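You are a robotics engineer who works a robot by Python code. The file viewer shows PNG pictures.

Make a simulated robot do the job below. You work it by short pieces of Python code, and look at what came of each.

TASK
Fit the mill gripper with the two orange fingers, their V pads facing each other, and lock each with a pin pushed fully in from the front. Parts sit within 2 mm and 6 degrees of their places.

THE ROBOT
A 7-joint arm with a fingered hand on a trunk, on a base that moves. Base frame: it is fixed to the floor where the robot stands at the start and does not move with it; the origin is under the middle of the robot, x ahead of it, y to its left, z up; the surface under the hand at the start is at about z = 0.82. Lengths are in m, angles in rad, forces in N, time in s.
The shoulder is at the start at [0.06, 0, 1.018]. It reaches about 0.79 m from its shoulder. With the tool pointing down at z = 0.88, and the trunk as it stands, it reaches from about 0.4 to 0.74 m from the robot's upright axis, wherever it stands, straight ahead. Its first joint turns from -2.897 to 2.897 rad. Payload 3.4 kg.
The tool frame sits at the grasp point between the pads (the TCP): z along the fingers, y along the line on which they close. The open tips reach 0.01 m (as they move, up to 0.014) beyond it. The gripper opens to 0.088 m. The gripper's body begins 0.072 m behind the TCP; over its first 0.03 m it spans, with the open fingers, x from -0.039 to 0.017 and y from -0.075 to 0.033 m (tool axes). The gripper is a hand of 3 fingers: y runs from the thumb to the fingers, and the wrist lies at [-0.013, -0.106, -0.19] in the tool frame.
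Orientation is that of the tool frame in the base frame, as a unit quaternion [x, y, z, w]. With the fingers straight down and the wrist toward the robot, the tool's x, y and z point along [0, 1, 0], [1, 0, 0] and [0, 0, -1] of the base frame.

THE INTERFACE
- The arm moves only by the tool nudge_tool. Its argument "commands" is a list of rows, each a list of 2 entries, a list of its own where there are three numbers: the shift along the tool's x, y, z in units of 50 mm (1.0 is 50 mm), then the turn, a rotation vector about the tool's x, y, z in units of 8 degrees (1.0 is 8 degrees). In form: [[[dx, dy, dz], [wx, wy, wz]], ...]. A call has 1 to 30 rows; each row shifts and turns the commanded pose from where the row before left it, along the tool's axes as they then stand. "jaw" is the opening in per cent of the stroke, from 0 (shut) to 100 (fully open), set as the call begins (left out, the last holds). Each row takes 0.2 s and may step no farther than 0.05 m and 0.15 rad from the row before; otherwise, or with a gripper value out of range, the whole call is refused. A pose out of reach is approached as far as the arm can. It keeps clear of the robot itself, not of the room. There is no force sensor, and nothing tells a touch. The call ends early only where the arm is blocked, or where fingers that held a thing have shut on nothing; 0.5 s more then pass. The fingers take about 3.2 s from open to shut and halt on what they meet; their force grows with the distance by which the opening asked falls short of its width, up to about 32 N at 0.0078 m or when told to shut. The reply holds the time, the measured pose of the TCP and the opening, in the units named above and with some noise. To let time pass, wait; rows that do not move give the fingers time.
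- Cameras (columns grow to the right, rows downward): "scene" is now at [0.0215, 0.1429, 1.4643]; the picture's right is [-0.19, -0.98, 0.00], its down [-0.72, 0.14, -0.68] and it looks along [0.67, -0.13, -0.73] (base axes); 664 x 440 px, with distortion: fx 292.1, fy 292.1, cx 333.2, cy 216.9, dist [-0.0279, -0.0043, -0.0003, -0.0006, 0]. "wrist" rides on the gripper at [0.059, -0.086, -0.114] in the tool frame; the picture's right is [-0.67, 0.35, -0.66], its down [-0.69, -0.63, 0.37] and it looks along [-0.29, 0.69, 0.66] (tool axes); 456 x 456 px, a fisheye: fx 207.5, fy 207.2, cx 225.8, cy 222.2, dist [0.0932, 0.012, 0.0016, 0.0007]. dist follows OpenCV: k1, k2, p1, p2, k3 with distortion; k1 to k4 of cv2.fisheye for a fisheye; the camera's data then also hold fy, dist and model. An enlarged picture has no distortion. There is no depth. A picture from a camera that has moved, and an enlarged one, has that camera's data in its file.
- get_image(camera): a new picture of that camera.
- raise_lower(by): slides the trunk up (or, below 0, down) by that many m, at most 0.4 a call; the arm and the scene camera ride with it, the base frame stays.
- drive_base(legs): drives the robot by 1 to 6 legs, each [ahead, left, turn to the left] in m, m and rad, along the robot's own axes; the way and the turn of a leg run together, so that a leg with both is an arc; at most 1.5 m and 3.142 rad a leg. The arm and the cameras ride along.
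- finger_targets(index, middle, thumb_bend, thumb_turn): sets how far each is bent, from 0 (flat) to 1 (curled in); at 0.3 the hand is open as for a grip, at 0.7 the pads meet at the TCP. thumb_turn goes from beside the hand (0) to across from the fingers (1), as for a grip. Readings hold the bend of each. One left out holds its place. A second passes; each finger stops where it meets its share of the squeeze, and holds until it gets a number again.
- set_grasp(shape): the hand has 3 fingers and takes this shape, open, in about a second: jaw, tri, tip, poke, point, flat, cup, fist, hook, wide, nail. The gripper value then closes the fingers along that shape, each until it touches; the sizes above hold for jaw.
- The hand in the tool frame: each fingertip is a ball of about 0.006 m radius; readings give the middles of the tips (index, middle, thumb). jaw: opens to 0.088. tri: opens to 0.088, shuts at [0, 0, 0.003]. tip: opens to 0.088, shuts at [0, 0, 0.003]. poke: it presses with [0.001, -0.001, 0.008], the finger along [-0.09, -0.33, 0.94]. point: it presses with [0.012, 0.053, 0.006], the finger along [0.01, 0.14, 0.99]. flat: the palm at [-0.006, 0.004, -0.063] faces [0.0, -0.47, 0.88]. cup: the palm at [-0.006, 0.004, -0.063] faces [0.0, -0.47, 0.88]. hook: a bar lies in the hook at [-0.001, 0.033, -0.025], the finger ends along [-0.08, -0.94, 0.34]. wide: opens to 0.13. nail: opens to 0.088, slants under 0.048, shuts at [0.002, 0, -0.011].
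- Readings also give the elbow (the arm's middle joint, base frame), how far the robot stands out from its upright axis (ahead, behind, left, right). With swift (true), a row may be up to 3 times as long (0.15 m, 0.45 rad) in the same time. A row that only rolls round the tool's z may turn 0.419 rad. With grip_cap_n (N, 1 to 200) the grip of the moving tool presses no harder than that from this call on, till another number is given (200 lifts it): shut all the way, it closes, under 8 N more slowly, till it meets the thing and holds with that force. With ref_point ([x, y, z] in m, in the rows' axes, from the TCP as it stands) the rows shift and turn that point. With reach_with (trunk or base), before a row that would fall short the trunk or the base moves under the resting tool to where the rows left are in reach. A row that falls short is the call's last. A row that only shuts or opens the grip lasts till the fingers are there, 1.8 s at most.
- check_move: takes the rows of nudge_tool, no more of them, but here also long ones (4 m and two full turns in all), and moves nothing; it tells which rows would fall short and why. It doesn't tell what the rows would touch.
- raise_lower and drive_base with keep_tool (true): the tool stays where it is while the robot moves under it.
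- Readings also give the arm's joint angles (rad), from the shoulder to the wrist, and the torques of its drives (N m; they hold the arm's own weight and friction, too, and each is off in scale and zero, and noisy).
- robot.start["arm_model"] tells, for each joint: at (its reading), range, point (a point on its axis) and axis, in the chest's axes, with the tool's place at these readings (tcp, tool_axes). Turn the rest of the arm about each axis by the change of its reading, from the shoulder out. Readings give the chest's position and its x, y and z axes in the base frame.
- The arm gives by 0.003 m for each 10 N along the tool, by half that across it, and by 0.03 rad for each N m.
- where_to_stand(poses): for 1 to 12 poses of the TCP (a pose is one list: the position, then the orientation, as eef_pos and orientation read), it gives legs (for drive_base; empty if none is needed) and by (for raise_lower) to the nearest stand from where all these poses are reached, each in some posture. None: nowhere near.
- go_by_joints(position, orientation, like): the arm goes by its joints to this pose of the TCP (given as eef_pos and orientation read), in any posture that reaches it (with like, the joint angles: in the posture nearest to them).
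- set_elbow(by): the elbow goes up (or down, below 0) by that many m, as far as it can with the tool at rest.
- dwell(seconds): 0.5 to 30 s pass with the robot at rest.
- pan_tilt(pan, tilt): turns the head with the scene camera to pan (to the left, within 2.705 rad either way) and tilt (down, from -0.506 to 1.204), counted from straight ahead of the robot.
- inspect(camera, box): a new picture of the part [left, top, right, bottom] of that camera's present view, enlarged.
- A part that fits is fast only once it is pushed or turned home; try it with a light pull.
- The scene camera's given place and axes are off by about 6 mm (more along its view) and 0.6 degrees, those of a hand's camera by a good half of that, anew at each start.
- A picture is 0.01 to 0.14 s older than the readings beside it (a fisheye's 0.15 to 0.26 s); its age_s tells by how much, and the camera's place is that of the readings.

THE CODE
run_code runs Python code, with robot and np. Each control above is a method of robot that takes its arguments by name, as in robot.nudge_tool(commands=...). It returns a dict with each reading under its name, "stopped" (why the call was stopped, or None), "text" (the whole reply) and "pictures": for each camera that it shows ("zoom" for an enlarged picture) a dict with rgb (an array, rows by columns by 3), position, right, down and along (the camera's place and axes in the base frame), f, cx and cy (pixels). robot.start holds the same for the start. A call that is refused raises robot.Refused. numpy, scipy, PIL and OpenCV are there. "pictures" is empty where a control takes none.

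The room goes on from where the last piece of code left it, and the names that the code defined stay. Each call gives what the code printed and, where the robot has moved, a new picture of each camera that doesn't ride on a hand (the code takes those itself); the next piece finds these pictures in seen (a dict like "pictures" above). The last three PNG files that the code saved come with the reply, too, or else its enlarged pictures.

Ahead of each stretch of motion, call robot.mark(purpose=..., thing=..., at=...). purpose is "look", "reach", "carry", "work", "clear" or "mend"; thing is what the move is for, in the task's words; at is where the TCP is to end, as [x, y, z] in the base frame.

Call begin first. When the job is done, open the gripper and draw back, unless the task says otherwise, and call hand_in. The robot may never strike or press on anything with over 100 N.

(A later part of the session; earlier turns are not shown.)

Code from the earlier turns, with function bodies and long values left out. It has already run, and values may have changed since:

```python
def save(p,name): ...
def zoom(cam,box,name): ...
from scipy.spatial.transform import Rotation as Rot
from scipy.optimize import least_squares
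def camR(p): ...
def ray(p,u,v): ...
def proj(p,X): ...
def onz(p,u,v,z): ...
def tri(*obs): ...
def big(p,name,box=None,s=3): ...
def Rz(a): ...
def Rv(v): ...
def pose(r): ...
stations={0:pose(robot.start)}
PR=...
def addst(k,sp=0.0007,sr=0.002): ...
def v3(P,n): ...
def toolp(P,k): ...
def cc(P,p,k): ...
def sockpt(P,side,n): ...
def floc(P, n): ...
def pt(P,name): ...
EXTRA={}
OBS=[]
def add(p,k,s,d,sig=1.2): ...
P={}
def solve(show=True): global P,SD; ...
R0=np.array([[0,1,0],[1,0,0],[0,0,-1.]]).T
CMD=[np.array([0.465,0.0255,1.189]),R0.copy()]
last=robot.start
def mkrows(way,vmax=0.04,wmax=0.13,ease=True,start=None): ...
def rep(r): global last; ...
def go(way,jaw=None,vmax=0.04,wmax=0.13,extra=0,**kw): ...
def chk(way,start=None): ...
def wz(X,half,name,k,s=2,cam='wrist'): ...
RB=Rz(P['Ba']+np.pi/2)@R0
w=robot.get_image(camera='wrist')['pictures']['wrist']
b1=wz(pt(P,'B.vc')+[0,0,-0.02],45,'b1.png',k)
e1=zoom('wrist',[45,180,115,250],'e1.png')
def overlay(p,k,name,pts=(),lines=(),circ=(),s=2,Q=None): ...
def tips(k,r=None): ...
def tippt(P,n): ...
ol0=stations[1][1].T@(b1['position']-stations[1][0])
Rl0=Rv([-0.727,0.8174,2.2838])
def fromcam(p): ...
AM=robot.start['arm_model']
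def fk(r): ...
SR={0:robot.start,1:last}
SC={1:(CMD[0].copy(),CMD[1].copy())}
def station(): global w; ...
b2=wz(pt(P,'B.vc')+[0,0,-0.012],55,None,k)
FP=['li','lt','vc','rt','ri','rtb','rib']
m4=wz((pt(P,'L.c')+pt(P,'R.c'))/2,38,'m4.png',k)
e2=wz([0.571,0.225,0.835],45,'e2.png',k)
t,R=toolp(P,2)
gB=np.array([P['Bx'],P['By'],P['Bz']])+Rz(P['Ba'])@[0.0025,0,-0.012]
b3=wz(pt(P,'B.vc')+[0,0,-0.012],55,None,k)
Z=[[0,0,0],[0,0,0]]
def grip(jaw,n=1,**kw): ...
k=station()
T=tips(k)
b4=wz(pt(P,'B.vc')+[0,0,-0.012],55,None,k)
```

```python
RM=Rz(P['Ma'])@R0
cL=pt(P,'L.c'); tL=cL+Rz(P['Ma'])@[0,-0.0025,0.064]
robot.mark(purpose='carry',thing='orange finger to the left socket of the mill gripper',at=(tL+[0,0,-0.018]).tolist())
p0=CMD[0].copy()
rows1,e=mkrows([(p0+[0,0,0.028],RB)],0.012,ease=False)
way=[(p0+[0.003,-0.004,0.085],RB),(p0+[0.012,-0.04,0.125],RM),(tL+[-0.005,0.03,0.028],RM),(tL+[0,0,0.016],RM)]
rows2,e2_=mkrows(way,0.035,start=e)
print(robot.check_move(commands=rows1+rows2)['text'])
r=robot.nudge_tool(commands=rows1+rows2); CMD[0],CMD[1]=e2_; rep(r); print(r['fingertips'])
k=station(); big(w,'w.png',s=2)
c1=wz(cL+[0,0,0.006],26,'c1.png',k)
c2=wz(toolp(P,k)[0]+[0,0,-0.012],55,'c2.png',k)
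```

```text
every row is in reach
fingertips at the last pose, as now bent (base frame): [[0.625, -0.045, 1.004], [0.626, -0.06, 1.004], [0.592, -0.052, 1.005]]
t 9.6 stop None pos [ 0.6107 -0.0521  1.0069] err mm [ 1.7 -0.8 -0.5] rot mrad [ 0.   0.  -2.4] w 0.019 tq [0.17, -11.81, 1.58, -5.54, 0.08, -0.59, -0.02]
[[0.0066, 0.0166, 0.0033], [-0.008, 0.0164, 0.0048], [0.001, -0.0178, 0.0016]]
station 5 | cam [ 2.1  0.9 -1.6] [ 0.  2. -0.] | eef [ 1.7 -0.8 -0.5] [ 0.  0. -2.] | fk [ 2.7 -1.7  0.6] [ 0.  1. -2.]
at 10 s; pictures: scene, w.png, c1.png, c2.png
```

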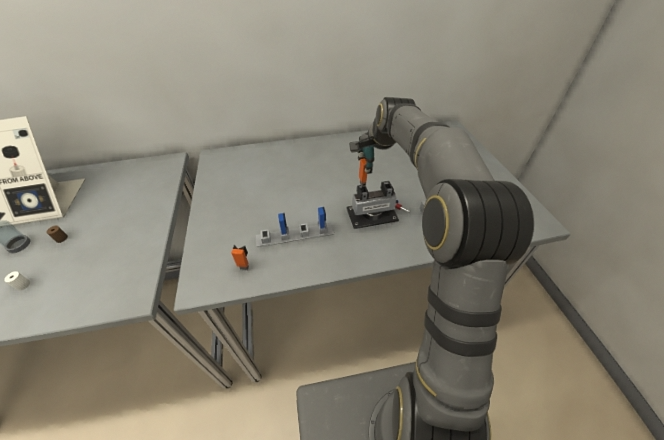

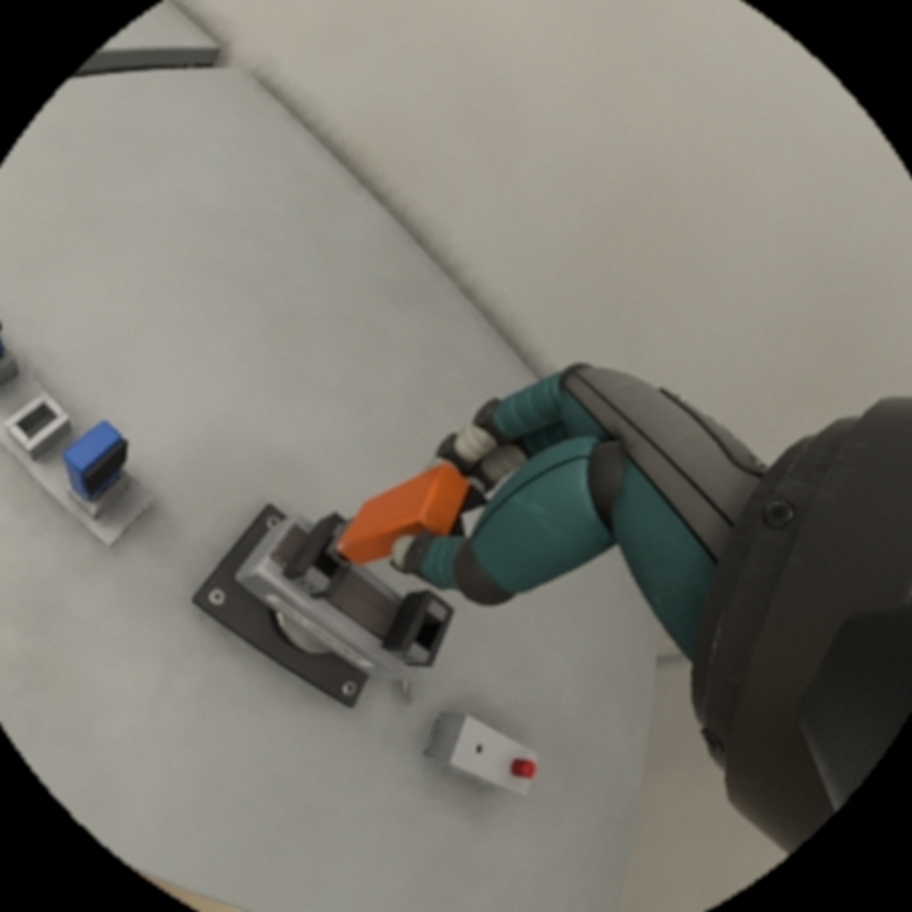

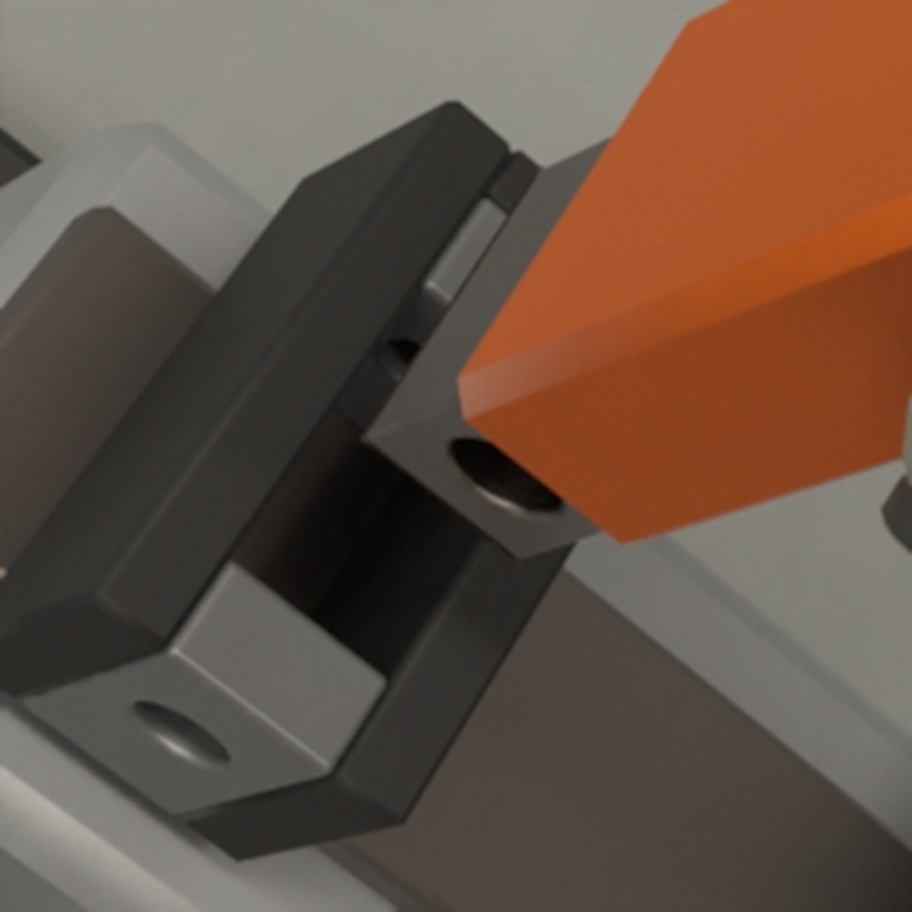

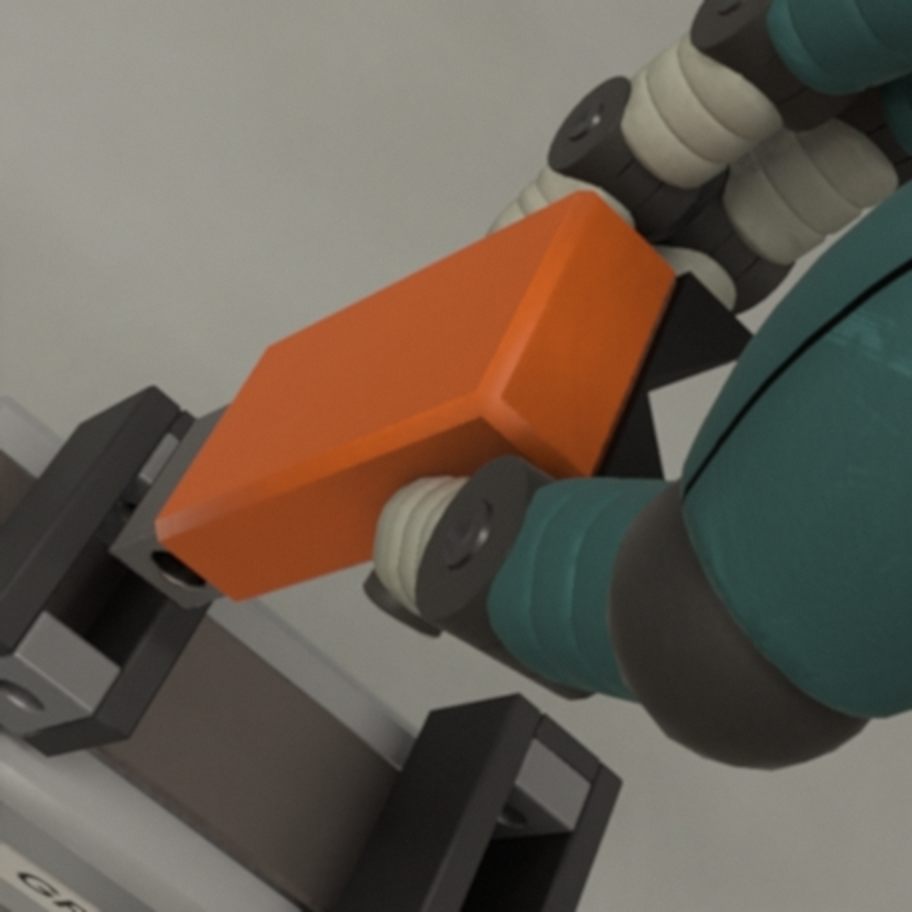

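```python
def cc(P,p,k):
    q=dict(p); R=camR(p); o=np.array(p['position'],float)
    if isinstance(k,str):
        R=Rv(v3(P,'sr'))@R; o=o+v3(P,'sp')
        if k!='s': R=Rv(v3(P,k+'r'))@R
    else:
        t2,R2=toolp(P,k); o=t2+R2@(ol0+v3(P,'wp')); R=R2@Rv(v3(P,'wr'))@Rl0
    q.update(position=o,right=R[:,0],down=R[:,1],along=R[:,2]); return q
def sst(k):
    n='s%d_'%k
    for i in range(3): PR[n+'r%d'%i]=(0,0.001); P.setdefault(n+'r%d'%i,0)
    return n
PR.update({'bo':(0.007,0.005),'bt':(0.002,0.005),'bb':(0.056,0.01),'ch':(0.0015,0.002)})
floc0=floc
def floc(P,n):
    if n[0]!='o': return floc0(P,n)
    w=P['fw']/2;o=P['to'];b=P['bo'];c=P['ch'];B=P['bb'];t=P['bt']
    return np.array({'obr1':(-b,-w+c,-B),'obr2':(-b+c,-w,-B),'obl1':(-b,w-c,-B),'obl2':(-b+c,w,-B),'ofr2':(o-c,-w,-B),'ofl2':(o-c,w,-B),'ofr1':(o,-w+c,-B),'ofl1':(o,w-c,-B),
        'otr2':(-b+c,-w,t-c),'otr1':(-b,-w+c,t-c),'otl2':(-b+c,w,t-c),'otfl2':(o-c,w,t-c),'o0':(0,0,-P['fh'])}[n])
def heldpose(P,o,k):
    t,R=toolp(P,k); return t+R@v3(P,o+'hp'),R@Rv(v3(P,o+'hr'))@HR[o]
HR={}
def addheld(o,p0,Rn,loc):
    HR[o]=Rn
    for i in range(3): PR[o+'hp%d'%i]=(p0[i],0.01); PR[o+'hr%d'%i]=(0,0.1)
    def f(P,n):
        k,m=n.split('_'); t,R=heldpose(P,o,int(k)); return t+R@loc(P,m)
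    EXTRA[o]=f
    for n in PR: P.setdefault(n,PR[n][0])
addheld('hB',[0.0025,0,-0.012],R0.T@Rz(-np.pi/2),lambda P,m:floc(P,m))
def pre(s,d): return {s+n:v for n,v in d.items()}
add(b1,1,2,pre('B.',{'obr1':(188,520),'obr2':(189,536),'ofr2':(268,596),'otr2':(440,451),'otr1':(435,425),'obl1':(316,337)}))
add(b2,2,2,pre('B.',{'obr1':(28,540),'obr2':(31,560),'ofr2':(108,619),'obl1':(144,370),'otr2':(331,434),'otr1':(326,408)}))
add(c1,5,2,pre('hB.5_',{'obr1':(459,377),'obr2':(464,420),'obl1':(688,21),'ofr2':(624,543),'tbr':(363,438),'tfr':(521,560),'tbl':(541,168)}))
add(c2,5,2,pre('hB.5_',{'otr2':(484,416),'otr1':(478,392),'li':(690,272)}))
add(c1,5,2,pre('L.',{'hole':(181,733),'ftl':(171,650),'ftr':(326,773),'fil':(233,560),'fir':(387,681),'fbl':(22,698),'fbr':(173,816),'bil':(424,285),'bol':(486,196)}))
add(c2,5,2,pre('R.',{'bil':(514,780),'bir':(572,832),'bol':(535,738),'bor':(590,789)}))
c3=wz(pt(P,'R.c')+[0,0,-0.005],26,'c3.png',5)
c4=wz(v3(P,'Fbh')+[0,-0.015,0],34,'c4.png',5)
s5=wz(cL+[0,-0.02,0.02],25,'s5.png',sst(5),cam='scene')
```

```text
at 10 s; pictures: c3.png, c4.png, s5.png
```

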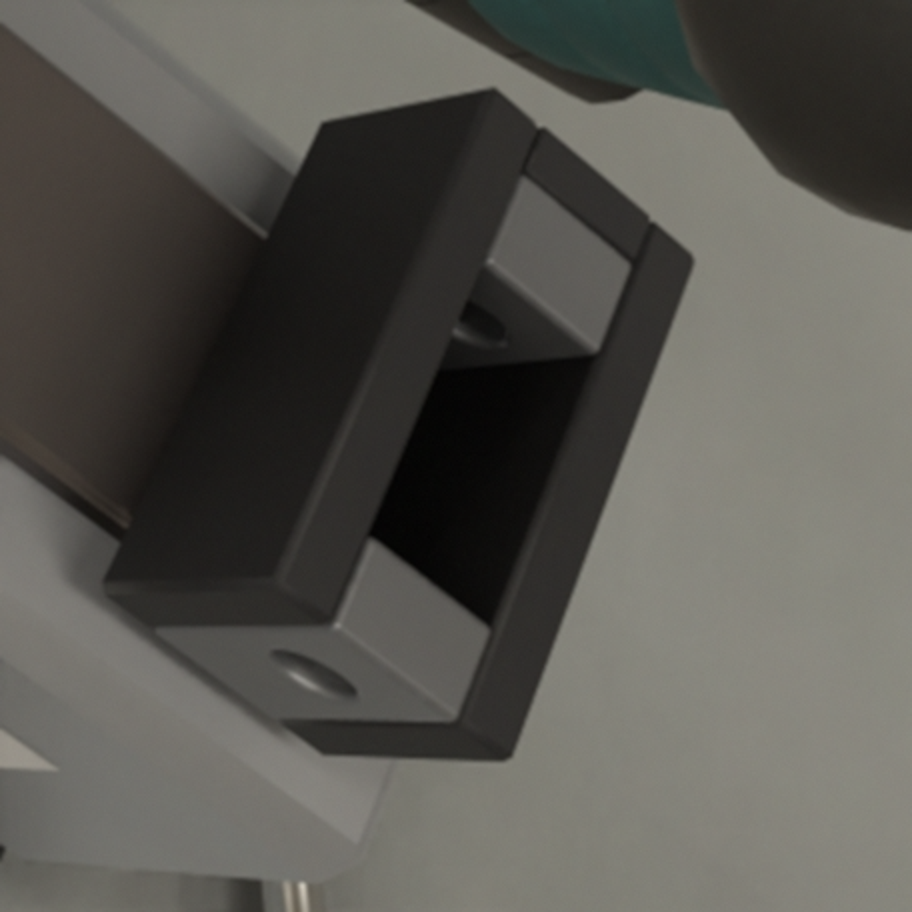

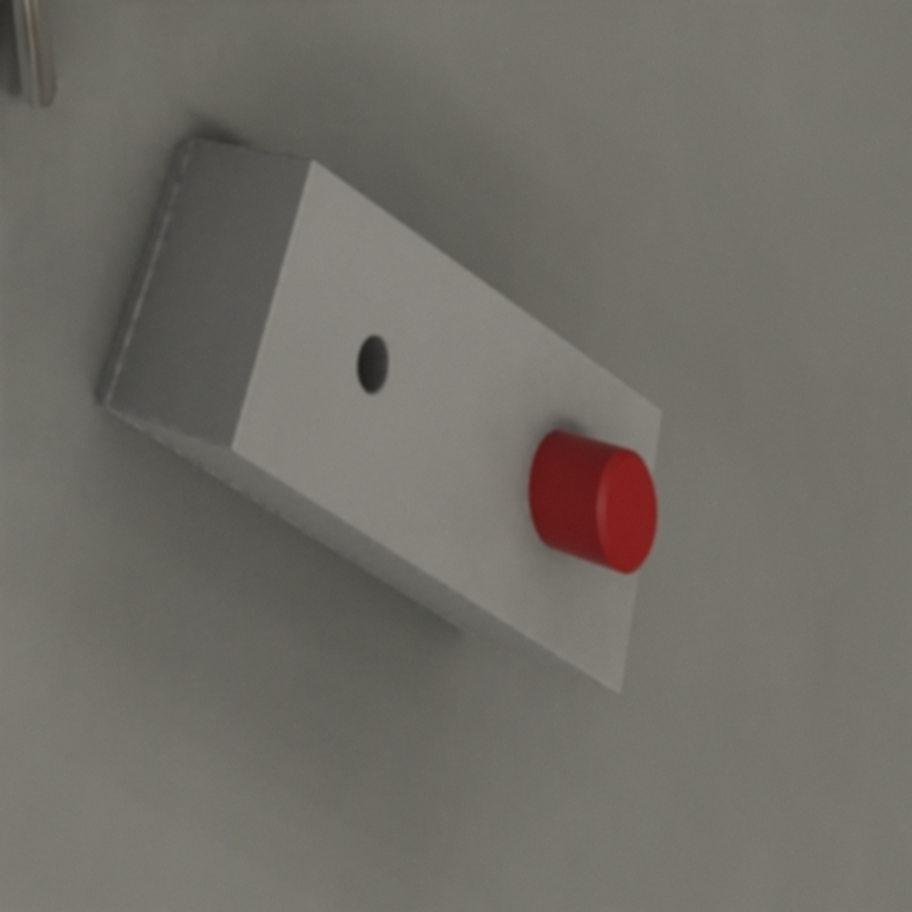

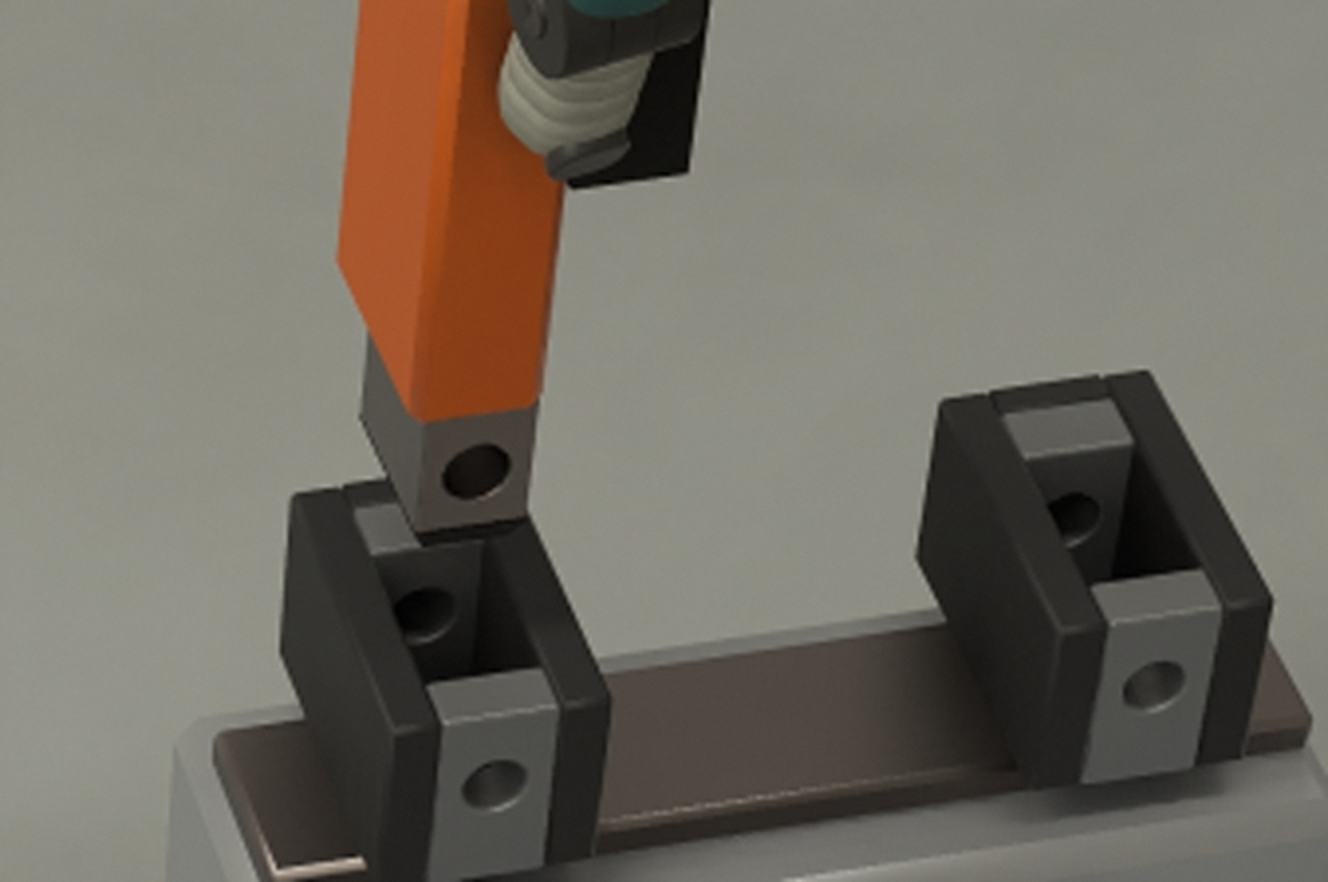

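```python
add(c3,5,2,pre('R.',{'hole':(314,674),'ftl':(333,624),'ftr':(456,721),'fil':(370,536),'fir':(492,629),'fbl':(156,627),'fbr':(279,720),'bil':(487,259),'bir':(598,355),'bol':(524,174),'bor':(633,266)}))
add(c4,5,2,{'F.bh':(373,364),'F.bc':(233,447),'F.bd':(313,160),'F.be':(621,694),'F.p2':(629,511)})
add(s5,'s5_',2,{'L.hole':(495,784),'R.hole':(1154,686),'L.ftl':(441,722),'L.ftr':(558,706),'L.fir':(542,668),'L.fil':(427,684),'L.bol':(353,510),'R.ftl':(1106,623),'R.ftr':(1221,606),'R.fir':(1201,569),'R.bor':(1111,399),'R.bol':(1003,414),'R.bir':(1133,442)})
add(s5,'s5_',2,pre('hB.5_',{'tbr':(415,531),'tfr':(527,515),'tbl':(359,416),'rtb':(689,172),'rib':(573,189),'obl1':(336,261),'obr2':(427,422),'obr1':(409,412)}))
import time; t_=time.time(); solve(); print(time.time()-t_)
def fitrep(o,k,side):
    t,R=heldpose(P,o,k); tb=t+R@floc(P,'o0'); c=pt(P,side+'.c')
    Rt=Rz(P['Ma']+(-np.pi/2 if side=='L' else np.pi/2))
    dR=Rt@R.T
    print('tang - socket mm',np.round((tb-c)*1e3,2),'turn needed deg',np.degrees(Rot.from_matrix(dR).as_rotvec()))
    return tb,c,dR
tb,c,dR=fitrep('hB',5,'L')
```

```text
rms 0.7364800428272783 [('s', 'A.tfr', array([-1.5, -2.5])), (5, 'L.ftl', array([-3.2,  0.3])), (5, 'L.bil', array([ 0.7, -3. ]))]
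zt=0.8218(1.9) Mx=0.5921(1.2) My=-0.0851(0.9) Mz=0.9264(1.4) Ma=0.0271(3.2) sep=0.0719(0.3) sw=0.0125(0.1) sl=0.0210(0.1) st=0.0066(0.1) sh=0.0220(0.2) hz=0.0095(0.1) Ax=0.4834(1.4) Ay=0.2941(1.4) Aa=-0.2879(6.0) Bx=0.5731(1.2) By=0.1273(0.9) Ba=-1.5420(4.4) Bz=0.9019(1.5) fw=0.0279(0.2) pv=0.0119(0.1) ph=0.0299(0.2) fh=0.0753(0.4) tw=0.0197(0.2) tt=0.0118(0.2) to=0.0051(0.1) sp0=0.0040(2.7) sr0=0.0005(1.8) wp0=0.0017(0.6) wr0=0.0045(1.9) sp1=0.0032(2.3) sr1=-0.0033(2.5) wp1=0.0007(0.9) wr1=-0.0007(1.5) sp2=-0.0012(2.3) sr2=0.0035(3.1) wp2=-0.0027(1.0) wr2=0.0016(2.9) k0p0=-0.0011(0.9) k0r0=-0.0009(1.4) k0p1=-0.0009(0.8) k0r1=0.0017(1.8) k0p2=-0.0014(1.0) k0r2=0.0003(1.2) FsFL0=0.5742(1.2) FsFL1=-0.0276(1.0) FsFL2=0.8284(1.8) FsBL0=0.6398(1.4) FsBL1=-0.0254(1.1) FsBL2=0.8290(1.9) Fbh0=0.5842(1.4) Fbh1=-0.2607(1.7) Fbh2=0.8536(1.7) Fbc0=0.5640(1.4) Fbc1=-0.2371(1.6) Fbc2=0.8532(1.7) k1p0=-0.0008(0.7) k1r0=0.0002(1.3) k1p1=0.0018(0.8) k1r1=-0.0001(1.6) k1p2=-0.0018(0.7) k1r2=0.0008(1.1) Fbd0=0.6032(1.4) Fbd1=-0.2353(1.6) Fbd2=0.8536(1.7) Fbe0=0.5665(1.6) Fbe1=-0.3351(2.2) Fbe2=0.8541(1.8) Fp20=0.5857(1.5) Fp21=-0.3103(2.1) Fp22=0.8694(1.8) k2p0=-0.0005(0.7) k2r0=0.0005(1.4) k2p1=-0.0008(0.8) k2r1=-0.0001(1.8) k2p2=0.0012(0.8) k2r2=-0.0002(1.3) Fe10=0.5536(1.8) Fe11=0.2466(1.7) Fe12=0.8437(3.7) Fe20=0.5548(1.9) Fe21=0.2241(1.4) Fe22=0.8430(4.0) Fe30=0.5857(2.3) Fe31=0.2248(1.4) Fe32=0.8437(3.9) Fe40=0.5848(2.2) Fe41=0.2476(1.7) Fe42=0.8445(3.6) k3p0=0.0000(0.7) k3r0=0.0000(2.0) k3p1=-0.0000(0.7) k3r1=0.0000(2.0) k3p2=0.0000(0.7) k3r2=-0.0000(2.0) k4p0=-0.0000(0.7) k4r0=0.0000(2.0) k4p1=0.0000(0.7) k4r1=-0.0000(2.0) k4p2=0.0000(0.7) k4r2=-0.0000(2.0) k5p0=0.0004(0.6) k5r0=0.0001(1.4) k5p1=-0.0000(0.6) k5r1=-0.0003(1.7) k5p2=0.0004(0.6) k5r2=-0.0015(1.3) bo=0.0090(0.1) bt=0.0001(0.2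) bb=0.0568(0.3) ch=0.0015(0.1) hBhp0=0.0031(0.6) hBhr0=0.0130(3.8) hBhp1=0.0003(1.0) hBhr1=0.0173(3.4) hBhp2=-0.0130(1.1) hBhr2=-0.0194(5.0) s5_r0=-0.0004(0.7) s5_r1=0.0004(0.3) s5_r2=0.0008(0.6)
11.749445676803589
tang - socket mm [ 2.34  2.67 17.54] turn needed deg [-0.9972 -0.8473 -1.0675]
at 10 s; pictures: none, as the robot has not moved
```

```python
def addst(k,sp=0.0012,sr=0.002):
    for i in range(3): PR['k%sp%d'%(k,i)]=(0,sp);PR['k%sr%d'%(k,i)]=(0,sr)
def target(k,ref,goal,dR):
    t,R=toolp(P,k); tn=goal+dR@(t-ref); return SC[k][0]+tn-t,dR@SC[k][1]
r=go([target(5,tb,c+[0,0,0.0055],dR)],vmax=0.007,extra=1)
k=station()
def tanglines(o,k):
    t,R=heldpose(P,o,k); return [[t+R@floc(P,n) for n in ('tbl','tbr','tfr')]]
SP=['hole','ftl','ftr','fil','fir','fbl','fbr']
c5=wz(cL+[-0.004,0,0.002],26,'c5.png',k)
s6=wz(cL+[0,-0.02,0.02],25,'s6.png',sst(k),cam='scene')
```

```text
t 10.8 stop None pos [ 0.6076 -0.0544  0.9952] err mm [ 1.9 -1.5 -0.2] rot mrad [ 3.5 -2.4  2.1] w 0.019 tq [-0.03, -10.75, 1.7, -5.84, 0.08, -0.49, -0.03]
station 6 | cam [ 4.3 -0.1 -0.3] [ 3. -4.  4.] | eef [ 1.9 -1.5 -0.2] [ 3. -2.  2.] | fk [ 2.5 -3.  -0.2] [3. 1. 1.]
at 11 s; pictures: scene, c5.png, s6.png
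```

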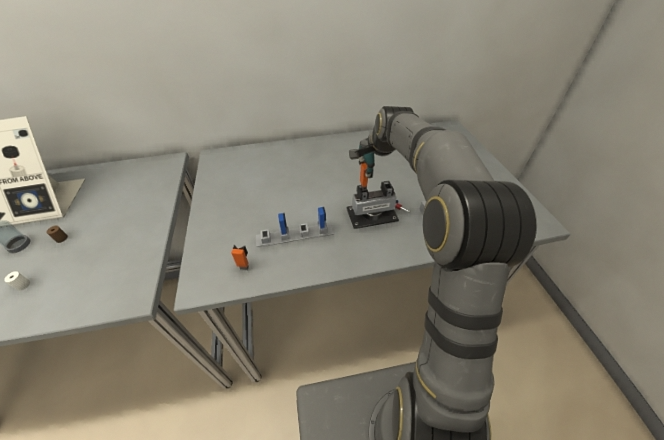

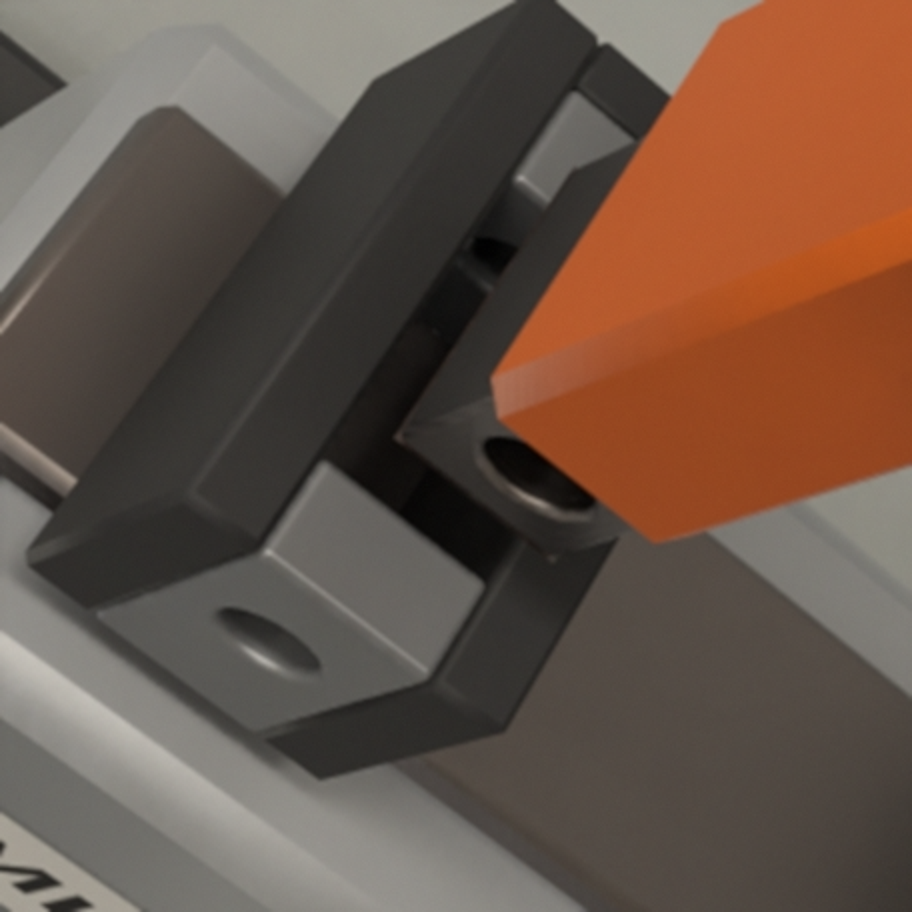

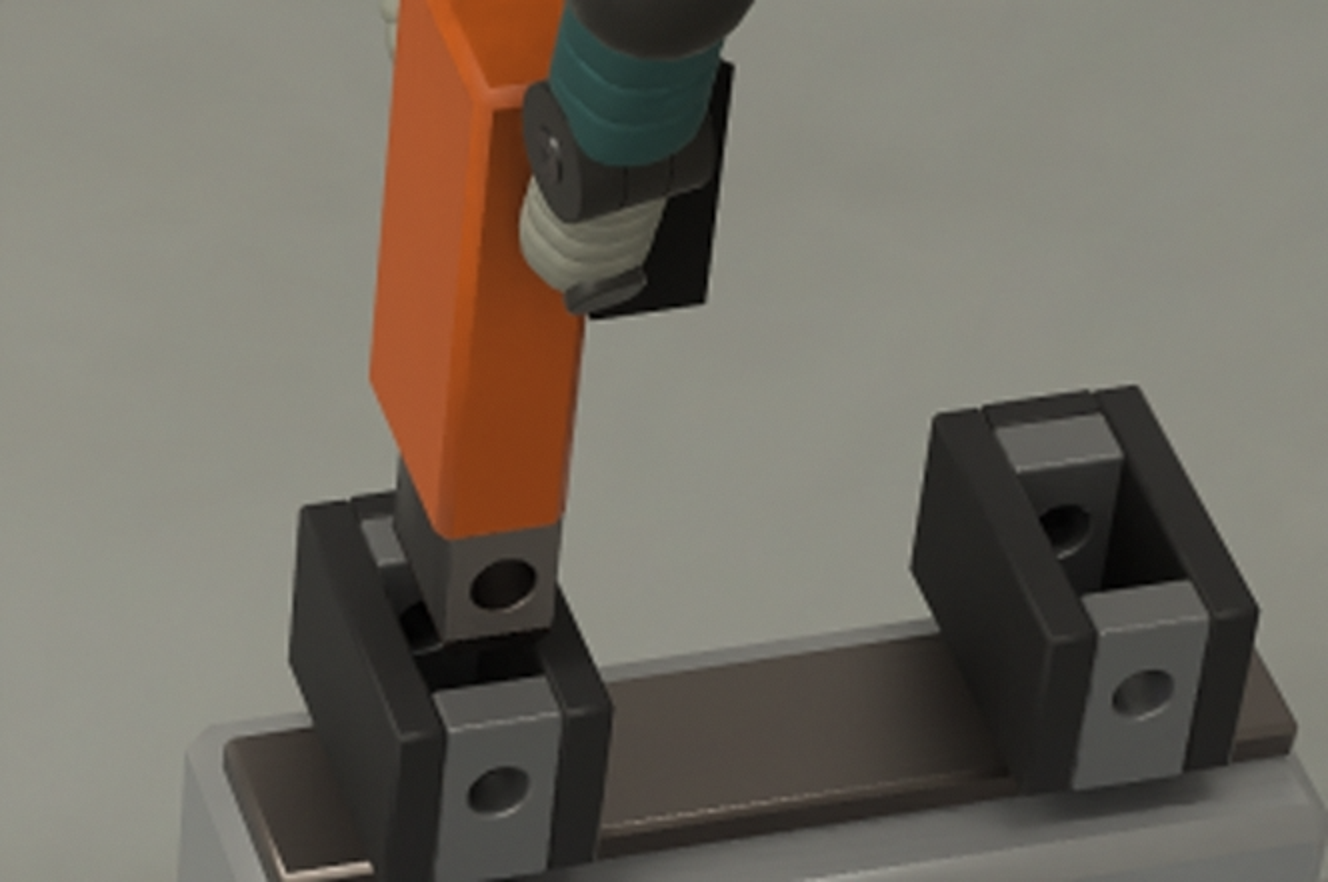

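```python
def lsolve(prefs,obs,extra=()):
    names=[n for n in PR if any(n.startswith(x) for x in prefs)]
    for n in PR: P.setdefault(n,PR[n][0])
    x0=np.array([P[n] for n in names]); mu=np.array([PR[n][0] for n in names]); sg=np.array([PR[n][1] for n in names])
    def res(x):
        Q=dict(P); Q.update(zip(names,x)); cs={}; out=[]
        for p,k,n,uv,sig in obs:
            if id(p) not in cs:
                c=cc(Q,p,k); cs[id(p)]=(c['position'],np.array([c['right'],c['down'],c['along']]))
            o,R=cs[id(p)]; c=R@(pt(Q,n)-o)
            out+= [(p['cx']+p['f']*c[0]/c[2]-uv[0])/sig,(p['cy']+p['f']*c[1]/c[2]-uv[1])/sig]
        for f in extra: out+=list(f(Q))
        return np.r_[out,(x-mu)/sg]
    s=least_squares(res,x0,x_scale=np.minimum(sg,0.01),loss='soft_l1',f_scale=2.0)
    P.update(zip(names,s.x)); sd=np.sqrt(np.diag(np.linalg.inv(s.jac.T@s.jac)))
    e=s.fun[:2*len(obs)].reshape(-1,2)
    print('rms',round(float(np.sqrt((s.fun[:-len(names)]**2).mean())),2),[(o[1],o[2],np.round(x,1)) for o,x in zip(obs,e) if np.hypot(*x)>2.5])
    print(' '.join('%s=%.4f(%.1f)'%(n,P[n],d*1e3) for n,d in zip(names,sd)))
n0=len(OBS)
add(c5,6,2,pre('L.',{'hole':(268,641),'ftl':(264,551),'ftr':(429,677),'fil':(326,460),'fir':(486,585),'fbl':(96,612),'fbr':(256,736),'bil':(516,178),'bol':(573,90)}))
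add(c5,6,2,pre('hB.6_',{'obr1':(492,379),'obr2':(498,420),'obl1':(723,23),'ofr2':(658,543),'tbr':(398,439),'tfr':(553,560),'tbl':(576,168)}))
add(s6,'s6_',2,{'L.hole':(498,792),'R.hole':(1143,693),'L.ftl':(446,729),'L.ftr':(560,713),'L.fir':(545,676),'L.fil':(433,691),'L.bol':(360,520),'R.ftl':(1097,631),'R.ftr':(1209,616),'R.fir':(1190,580),'R.bor':(1101,414),'R.bol':(995,429),'R.bir':(1122,456)})
add(s6,'s6_',2,pre('hB.6_',{'tbr':(442,643),'tfr':(551,627),'rtb':(705,302),'rib':(592,319),'obl1':(369,380),'obr2':(453,540),'obr1':(437,531),'rt':(734,66),'otr2':(493,110)}))
lsolve(['k6','s6_'],OBS[n0:])
tb,c,dR=fitrep('hB',6,'L')
```

```text
rms 0.88 []
k6p0=-0.0015(0.2) k6r0=-0.0055(1.9) k6p1=0.0001(0.2) k6r1=-0.0001(1.7) k6p2=-0.0012(0.3) k6r2=0.0004(1.8) s6_r0=0.0000(0.6) s6_r1=-0.0000(0.3) s6_r2=-0.0001(0.6)
tang - socket mm [ 0.61 -1.04  5.23] turn needed deg [ 0.1495  0.3143 -0.3333]
at 11 s; pictures: none, as the robot has not moved
```

```python
robot.mark(purpose='work',thing='orange finger into the left socket',at=(CMD[0]+[0,0,-0.024]).tolist())
r=go([target(6,tb,c+[0,0,0.003],dR),target(6,tb,c+[0,0,-0.004],dR)],vmax=0.004)
k=station()
c6=wz(cL+[-0.004,0,0.002],26,'c6.png',k)
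s7=wz(cL+[0,-0.02,0.02],25,'s7.png',sst(k),cam='scene')
```

```text
t 12.1 stop None pos [ 0.6053 -0.0524  0.9889] err mm [-0.1 -0.4  2.7] rot mrad [-0.5 -3.7  2.2] w 0.019 tq [0.04, -8.61, 1.39, -2.98, 0.04, 0.34, -0.03]
station 7 | cam [1.7 0.8 3.1] [-1. -6.  3.] | eef [-0.1 -0.4  2.7] [-1. -4.  2.] | fk [ 1.1 -1.1  4. ] [ 1. -6.  2.]
at 12 s; pictures: scene, c6.png, s7.png
```

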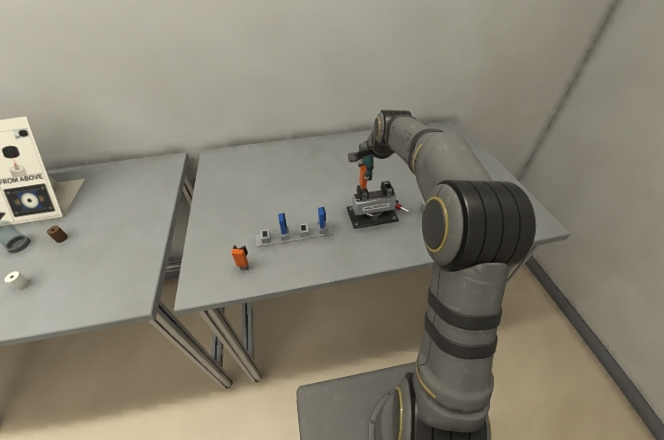

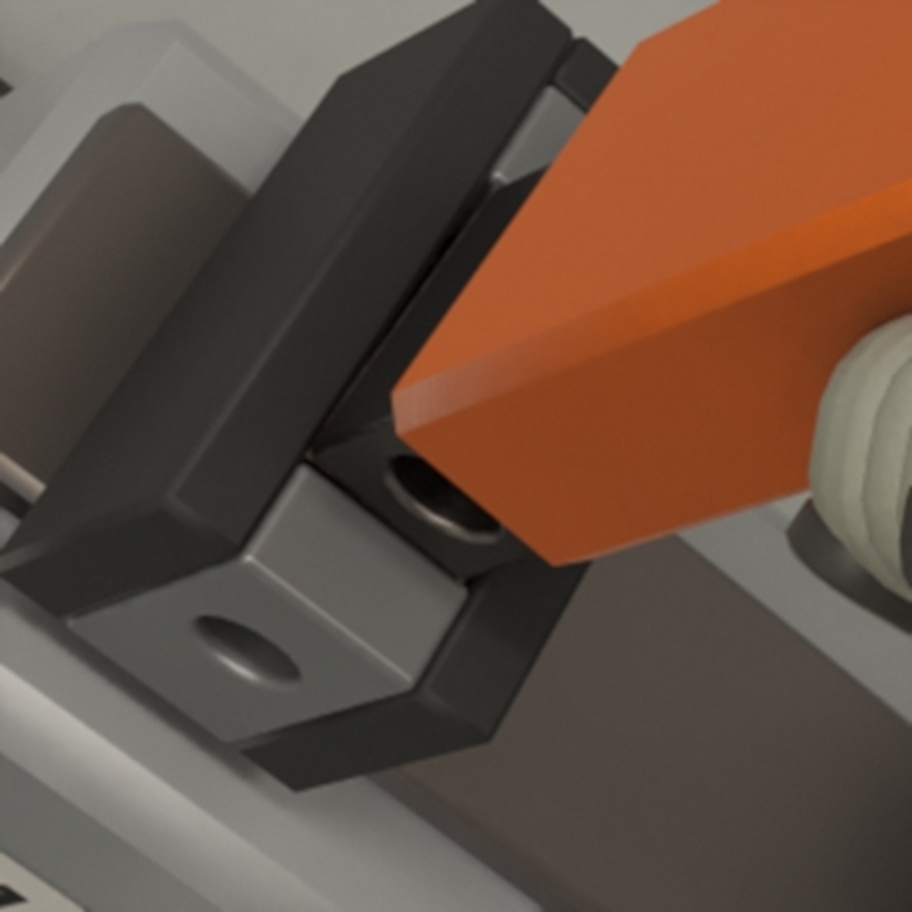

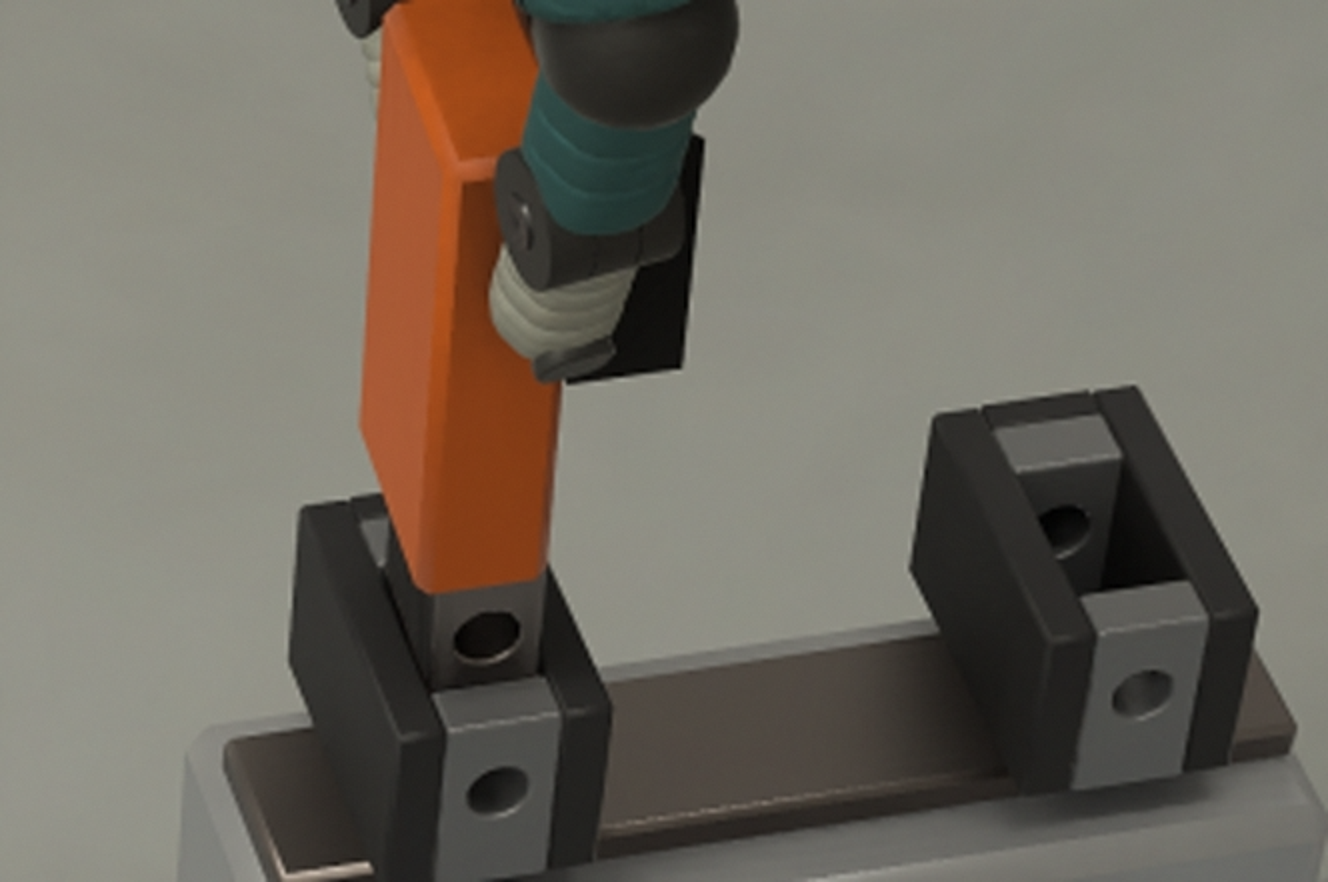

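```python
def jac(r,X=None):
    q=np.array(r['joint angles'])-AM['at']; R=np.eye(3); t=np.zeros(3); ax=[];ps=[]
    for i in range(7):
        a=np.array(AM['axis'][i]);a/=np.linalg.norm(a); o=np.array(AM['point'][i]); ax.append(R@a); ps.append(R@o+t)
        Q=Rv(a*q[i]); t=t+R@(o-Q@o); R=R@Q
    e=R@np.array(AM['tcp'])+t if X is None else X-np.array(r['chest position'])
    return np.array([np.r_[np.cross(a,e-p),a] for a,p in zip(ax,ps)]).T
def force(r,r0,X=None):
    J=jac(r,X)[:3]; d=-(np.array(r['joint torques'])-np.array(r0['joint torques'])); W=1/np.array([.3,.5,.2,.3,.08,.08,.04])
    return np.linalg.lstsq(J.T*W[:,None],d*W,rcond=None)[0]
print('force on hand',force(last,SR[6],c))
n0=len(OBS)
addheld('hC',v3(P,'hBhp'),Rv(v3(P,'hBhr'))@HR['hB'],lambda P,m:floc(P,m))
add(c6,7,2,pre('L.',{'hole':(247,651),'ftl':(244,557),'ftr':(414,685),'fil':(306,463),'fir':(469,589),'fbl':(67,622),'fbr':(231,747),'bil':(491,176),'bol':(550,85)}))
add(c6,7,2,pre('hC.7_',{'obr1':(391,391),'obr2':(397,435),'obl1':(638,45),'ofr2':(555,566),'tbr':(310,456),'tfr':(462,582)}))
add(s7,'s7_',2,{'L.hole':(498,792),'R.hole':(1143,693),'L.ftl':(446,729),'L.ftr':(560,713),'L.fir':(545,676),'L.fil':(433,691),'L.bol':(360,520),'R.ftl':(1097,631),'R.ftr':(1209,616),'R.fir':(1190,580),'R.bor':(1101,414),'R.bol':(995,429),'R.bir':(1122,456)})
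add(s7,'s7_',2,pre('hC.7_',{'rtb':(681,368),'rib':(567,385),'obl1':(359,431),'obr2':(432,594),'obr1':(416,584),'rt':(705,139),'otr2':(463,182)}))
lsolve(['k7','s7_','hCh'],OBS[n0:])
tb,c,dR=fitrep('hC',7,'L')
c7=wz(toolp(P,7)[0]+[0,0,-0.012],55,'c7.png',7)
print(last['fingertips'])
```

```text
force on hand [ 1.2676 -0.3141  4.8925]
rms 0.93 []
k7p0=-0.0005(0.3) k7r0=-0.0022(2.0) k7p1=-0.0007(0.2) k7r1=-0.0010(1.9) k7p2=-0.0013(0.5) k7r2=-0.0000(1.8) s7_r0=0.0001(0.6) s7_r1=0.0001(0.3) s7_r2=0.0001(0.6) hChp0=0.0048(0.3) hChr0=-0.0257(4.2) hChp1=-0.0001(0.4) hChr1=-0.0302(3.6) hChp2=-0.0127(0.6) hChr2=0.0384(4.8)
tang - socket mm [ 0.1  -0.48 -1.05] turn needed deg [1.7273 1.6686 2.2711]
[[0.0066, 0.0166, 0.0033], [-0.0082, 0.0165, 0.0026], [0.0019, -0.0164, 0.0014]]
at 12 s; pictures: c7.png
```

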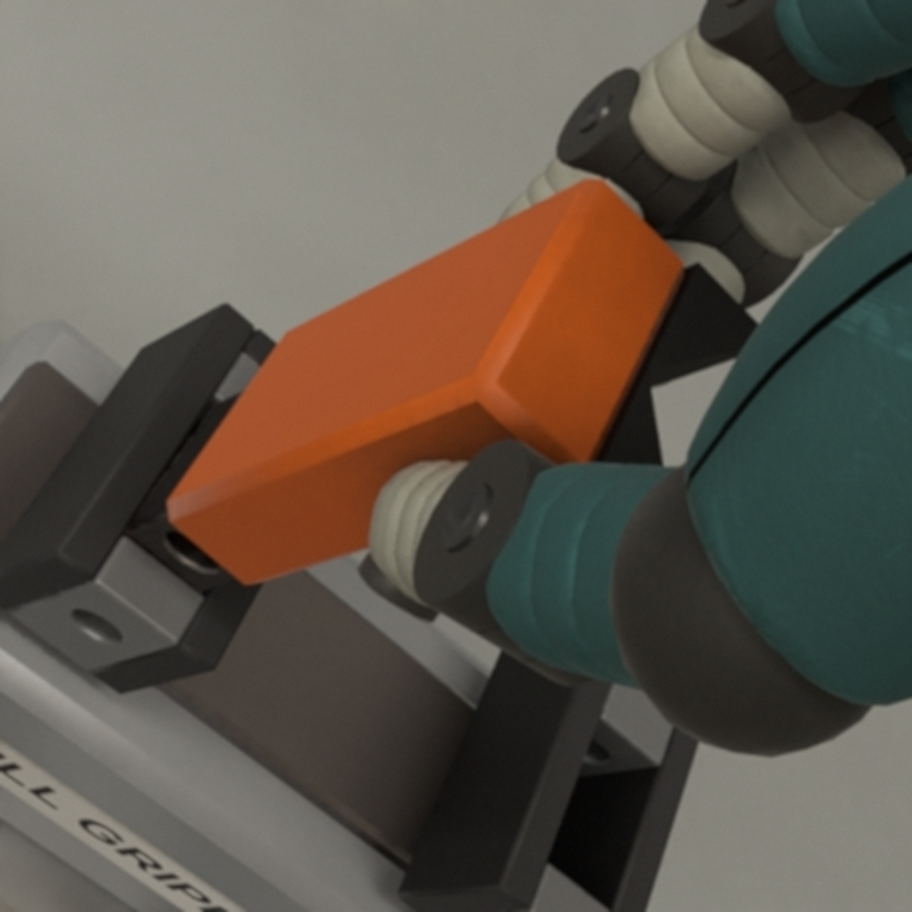

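```python
p0,Rc=CMD[0].copy(),CMD[1].copy()
Rn=Rz(np.radians(1.2))@Rc
r=go([(p0+[0,0.0009,0.002],Rn),(p0+[0,0.0011,-0.002],Rn)],vmax=0.002)
k=station()
print('force on hand',force(last,SR[6],c),last['fingertips'])
c8=wz(cL+[-0.004,0,0.002],26,'c8.png',k)
s8=wz(cL+[0,-0.02,0.02],25,'s8.png',sst(k),cam='scene')
```

```text
t 13.4 stop None pos [ 0.6058 -0.0518  0.9843] err mm [ 0.4 -0.9  0.1] rot mrad [-2.  -2.1  3.9] w 0.019 tq [-0.3, -9.85, 1.77, -4.65, 0.15, -0.1, 0.01]
station 8 | cam [1.6 0.6 0. ] [-1. -1.  4.] | eef [ 0.4 -0.9  0.1] [-2. -2.  4.] | fk [ 1.9 -2.   0.9] [-0. -2.  2.]
force on hand [ 0.7033 -0.604   1.9176] [[0.0066, 0.0166, 0.0033], [-0.0086, 0.0156, 0.003], [0.0014, -0.0184, 0.0017]]
at 13 s; pictures: scene, c8.png, s8.png
```

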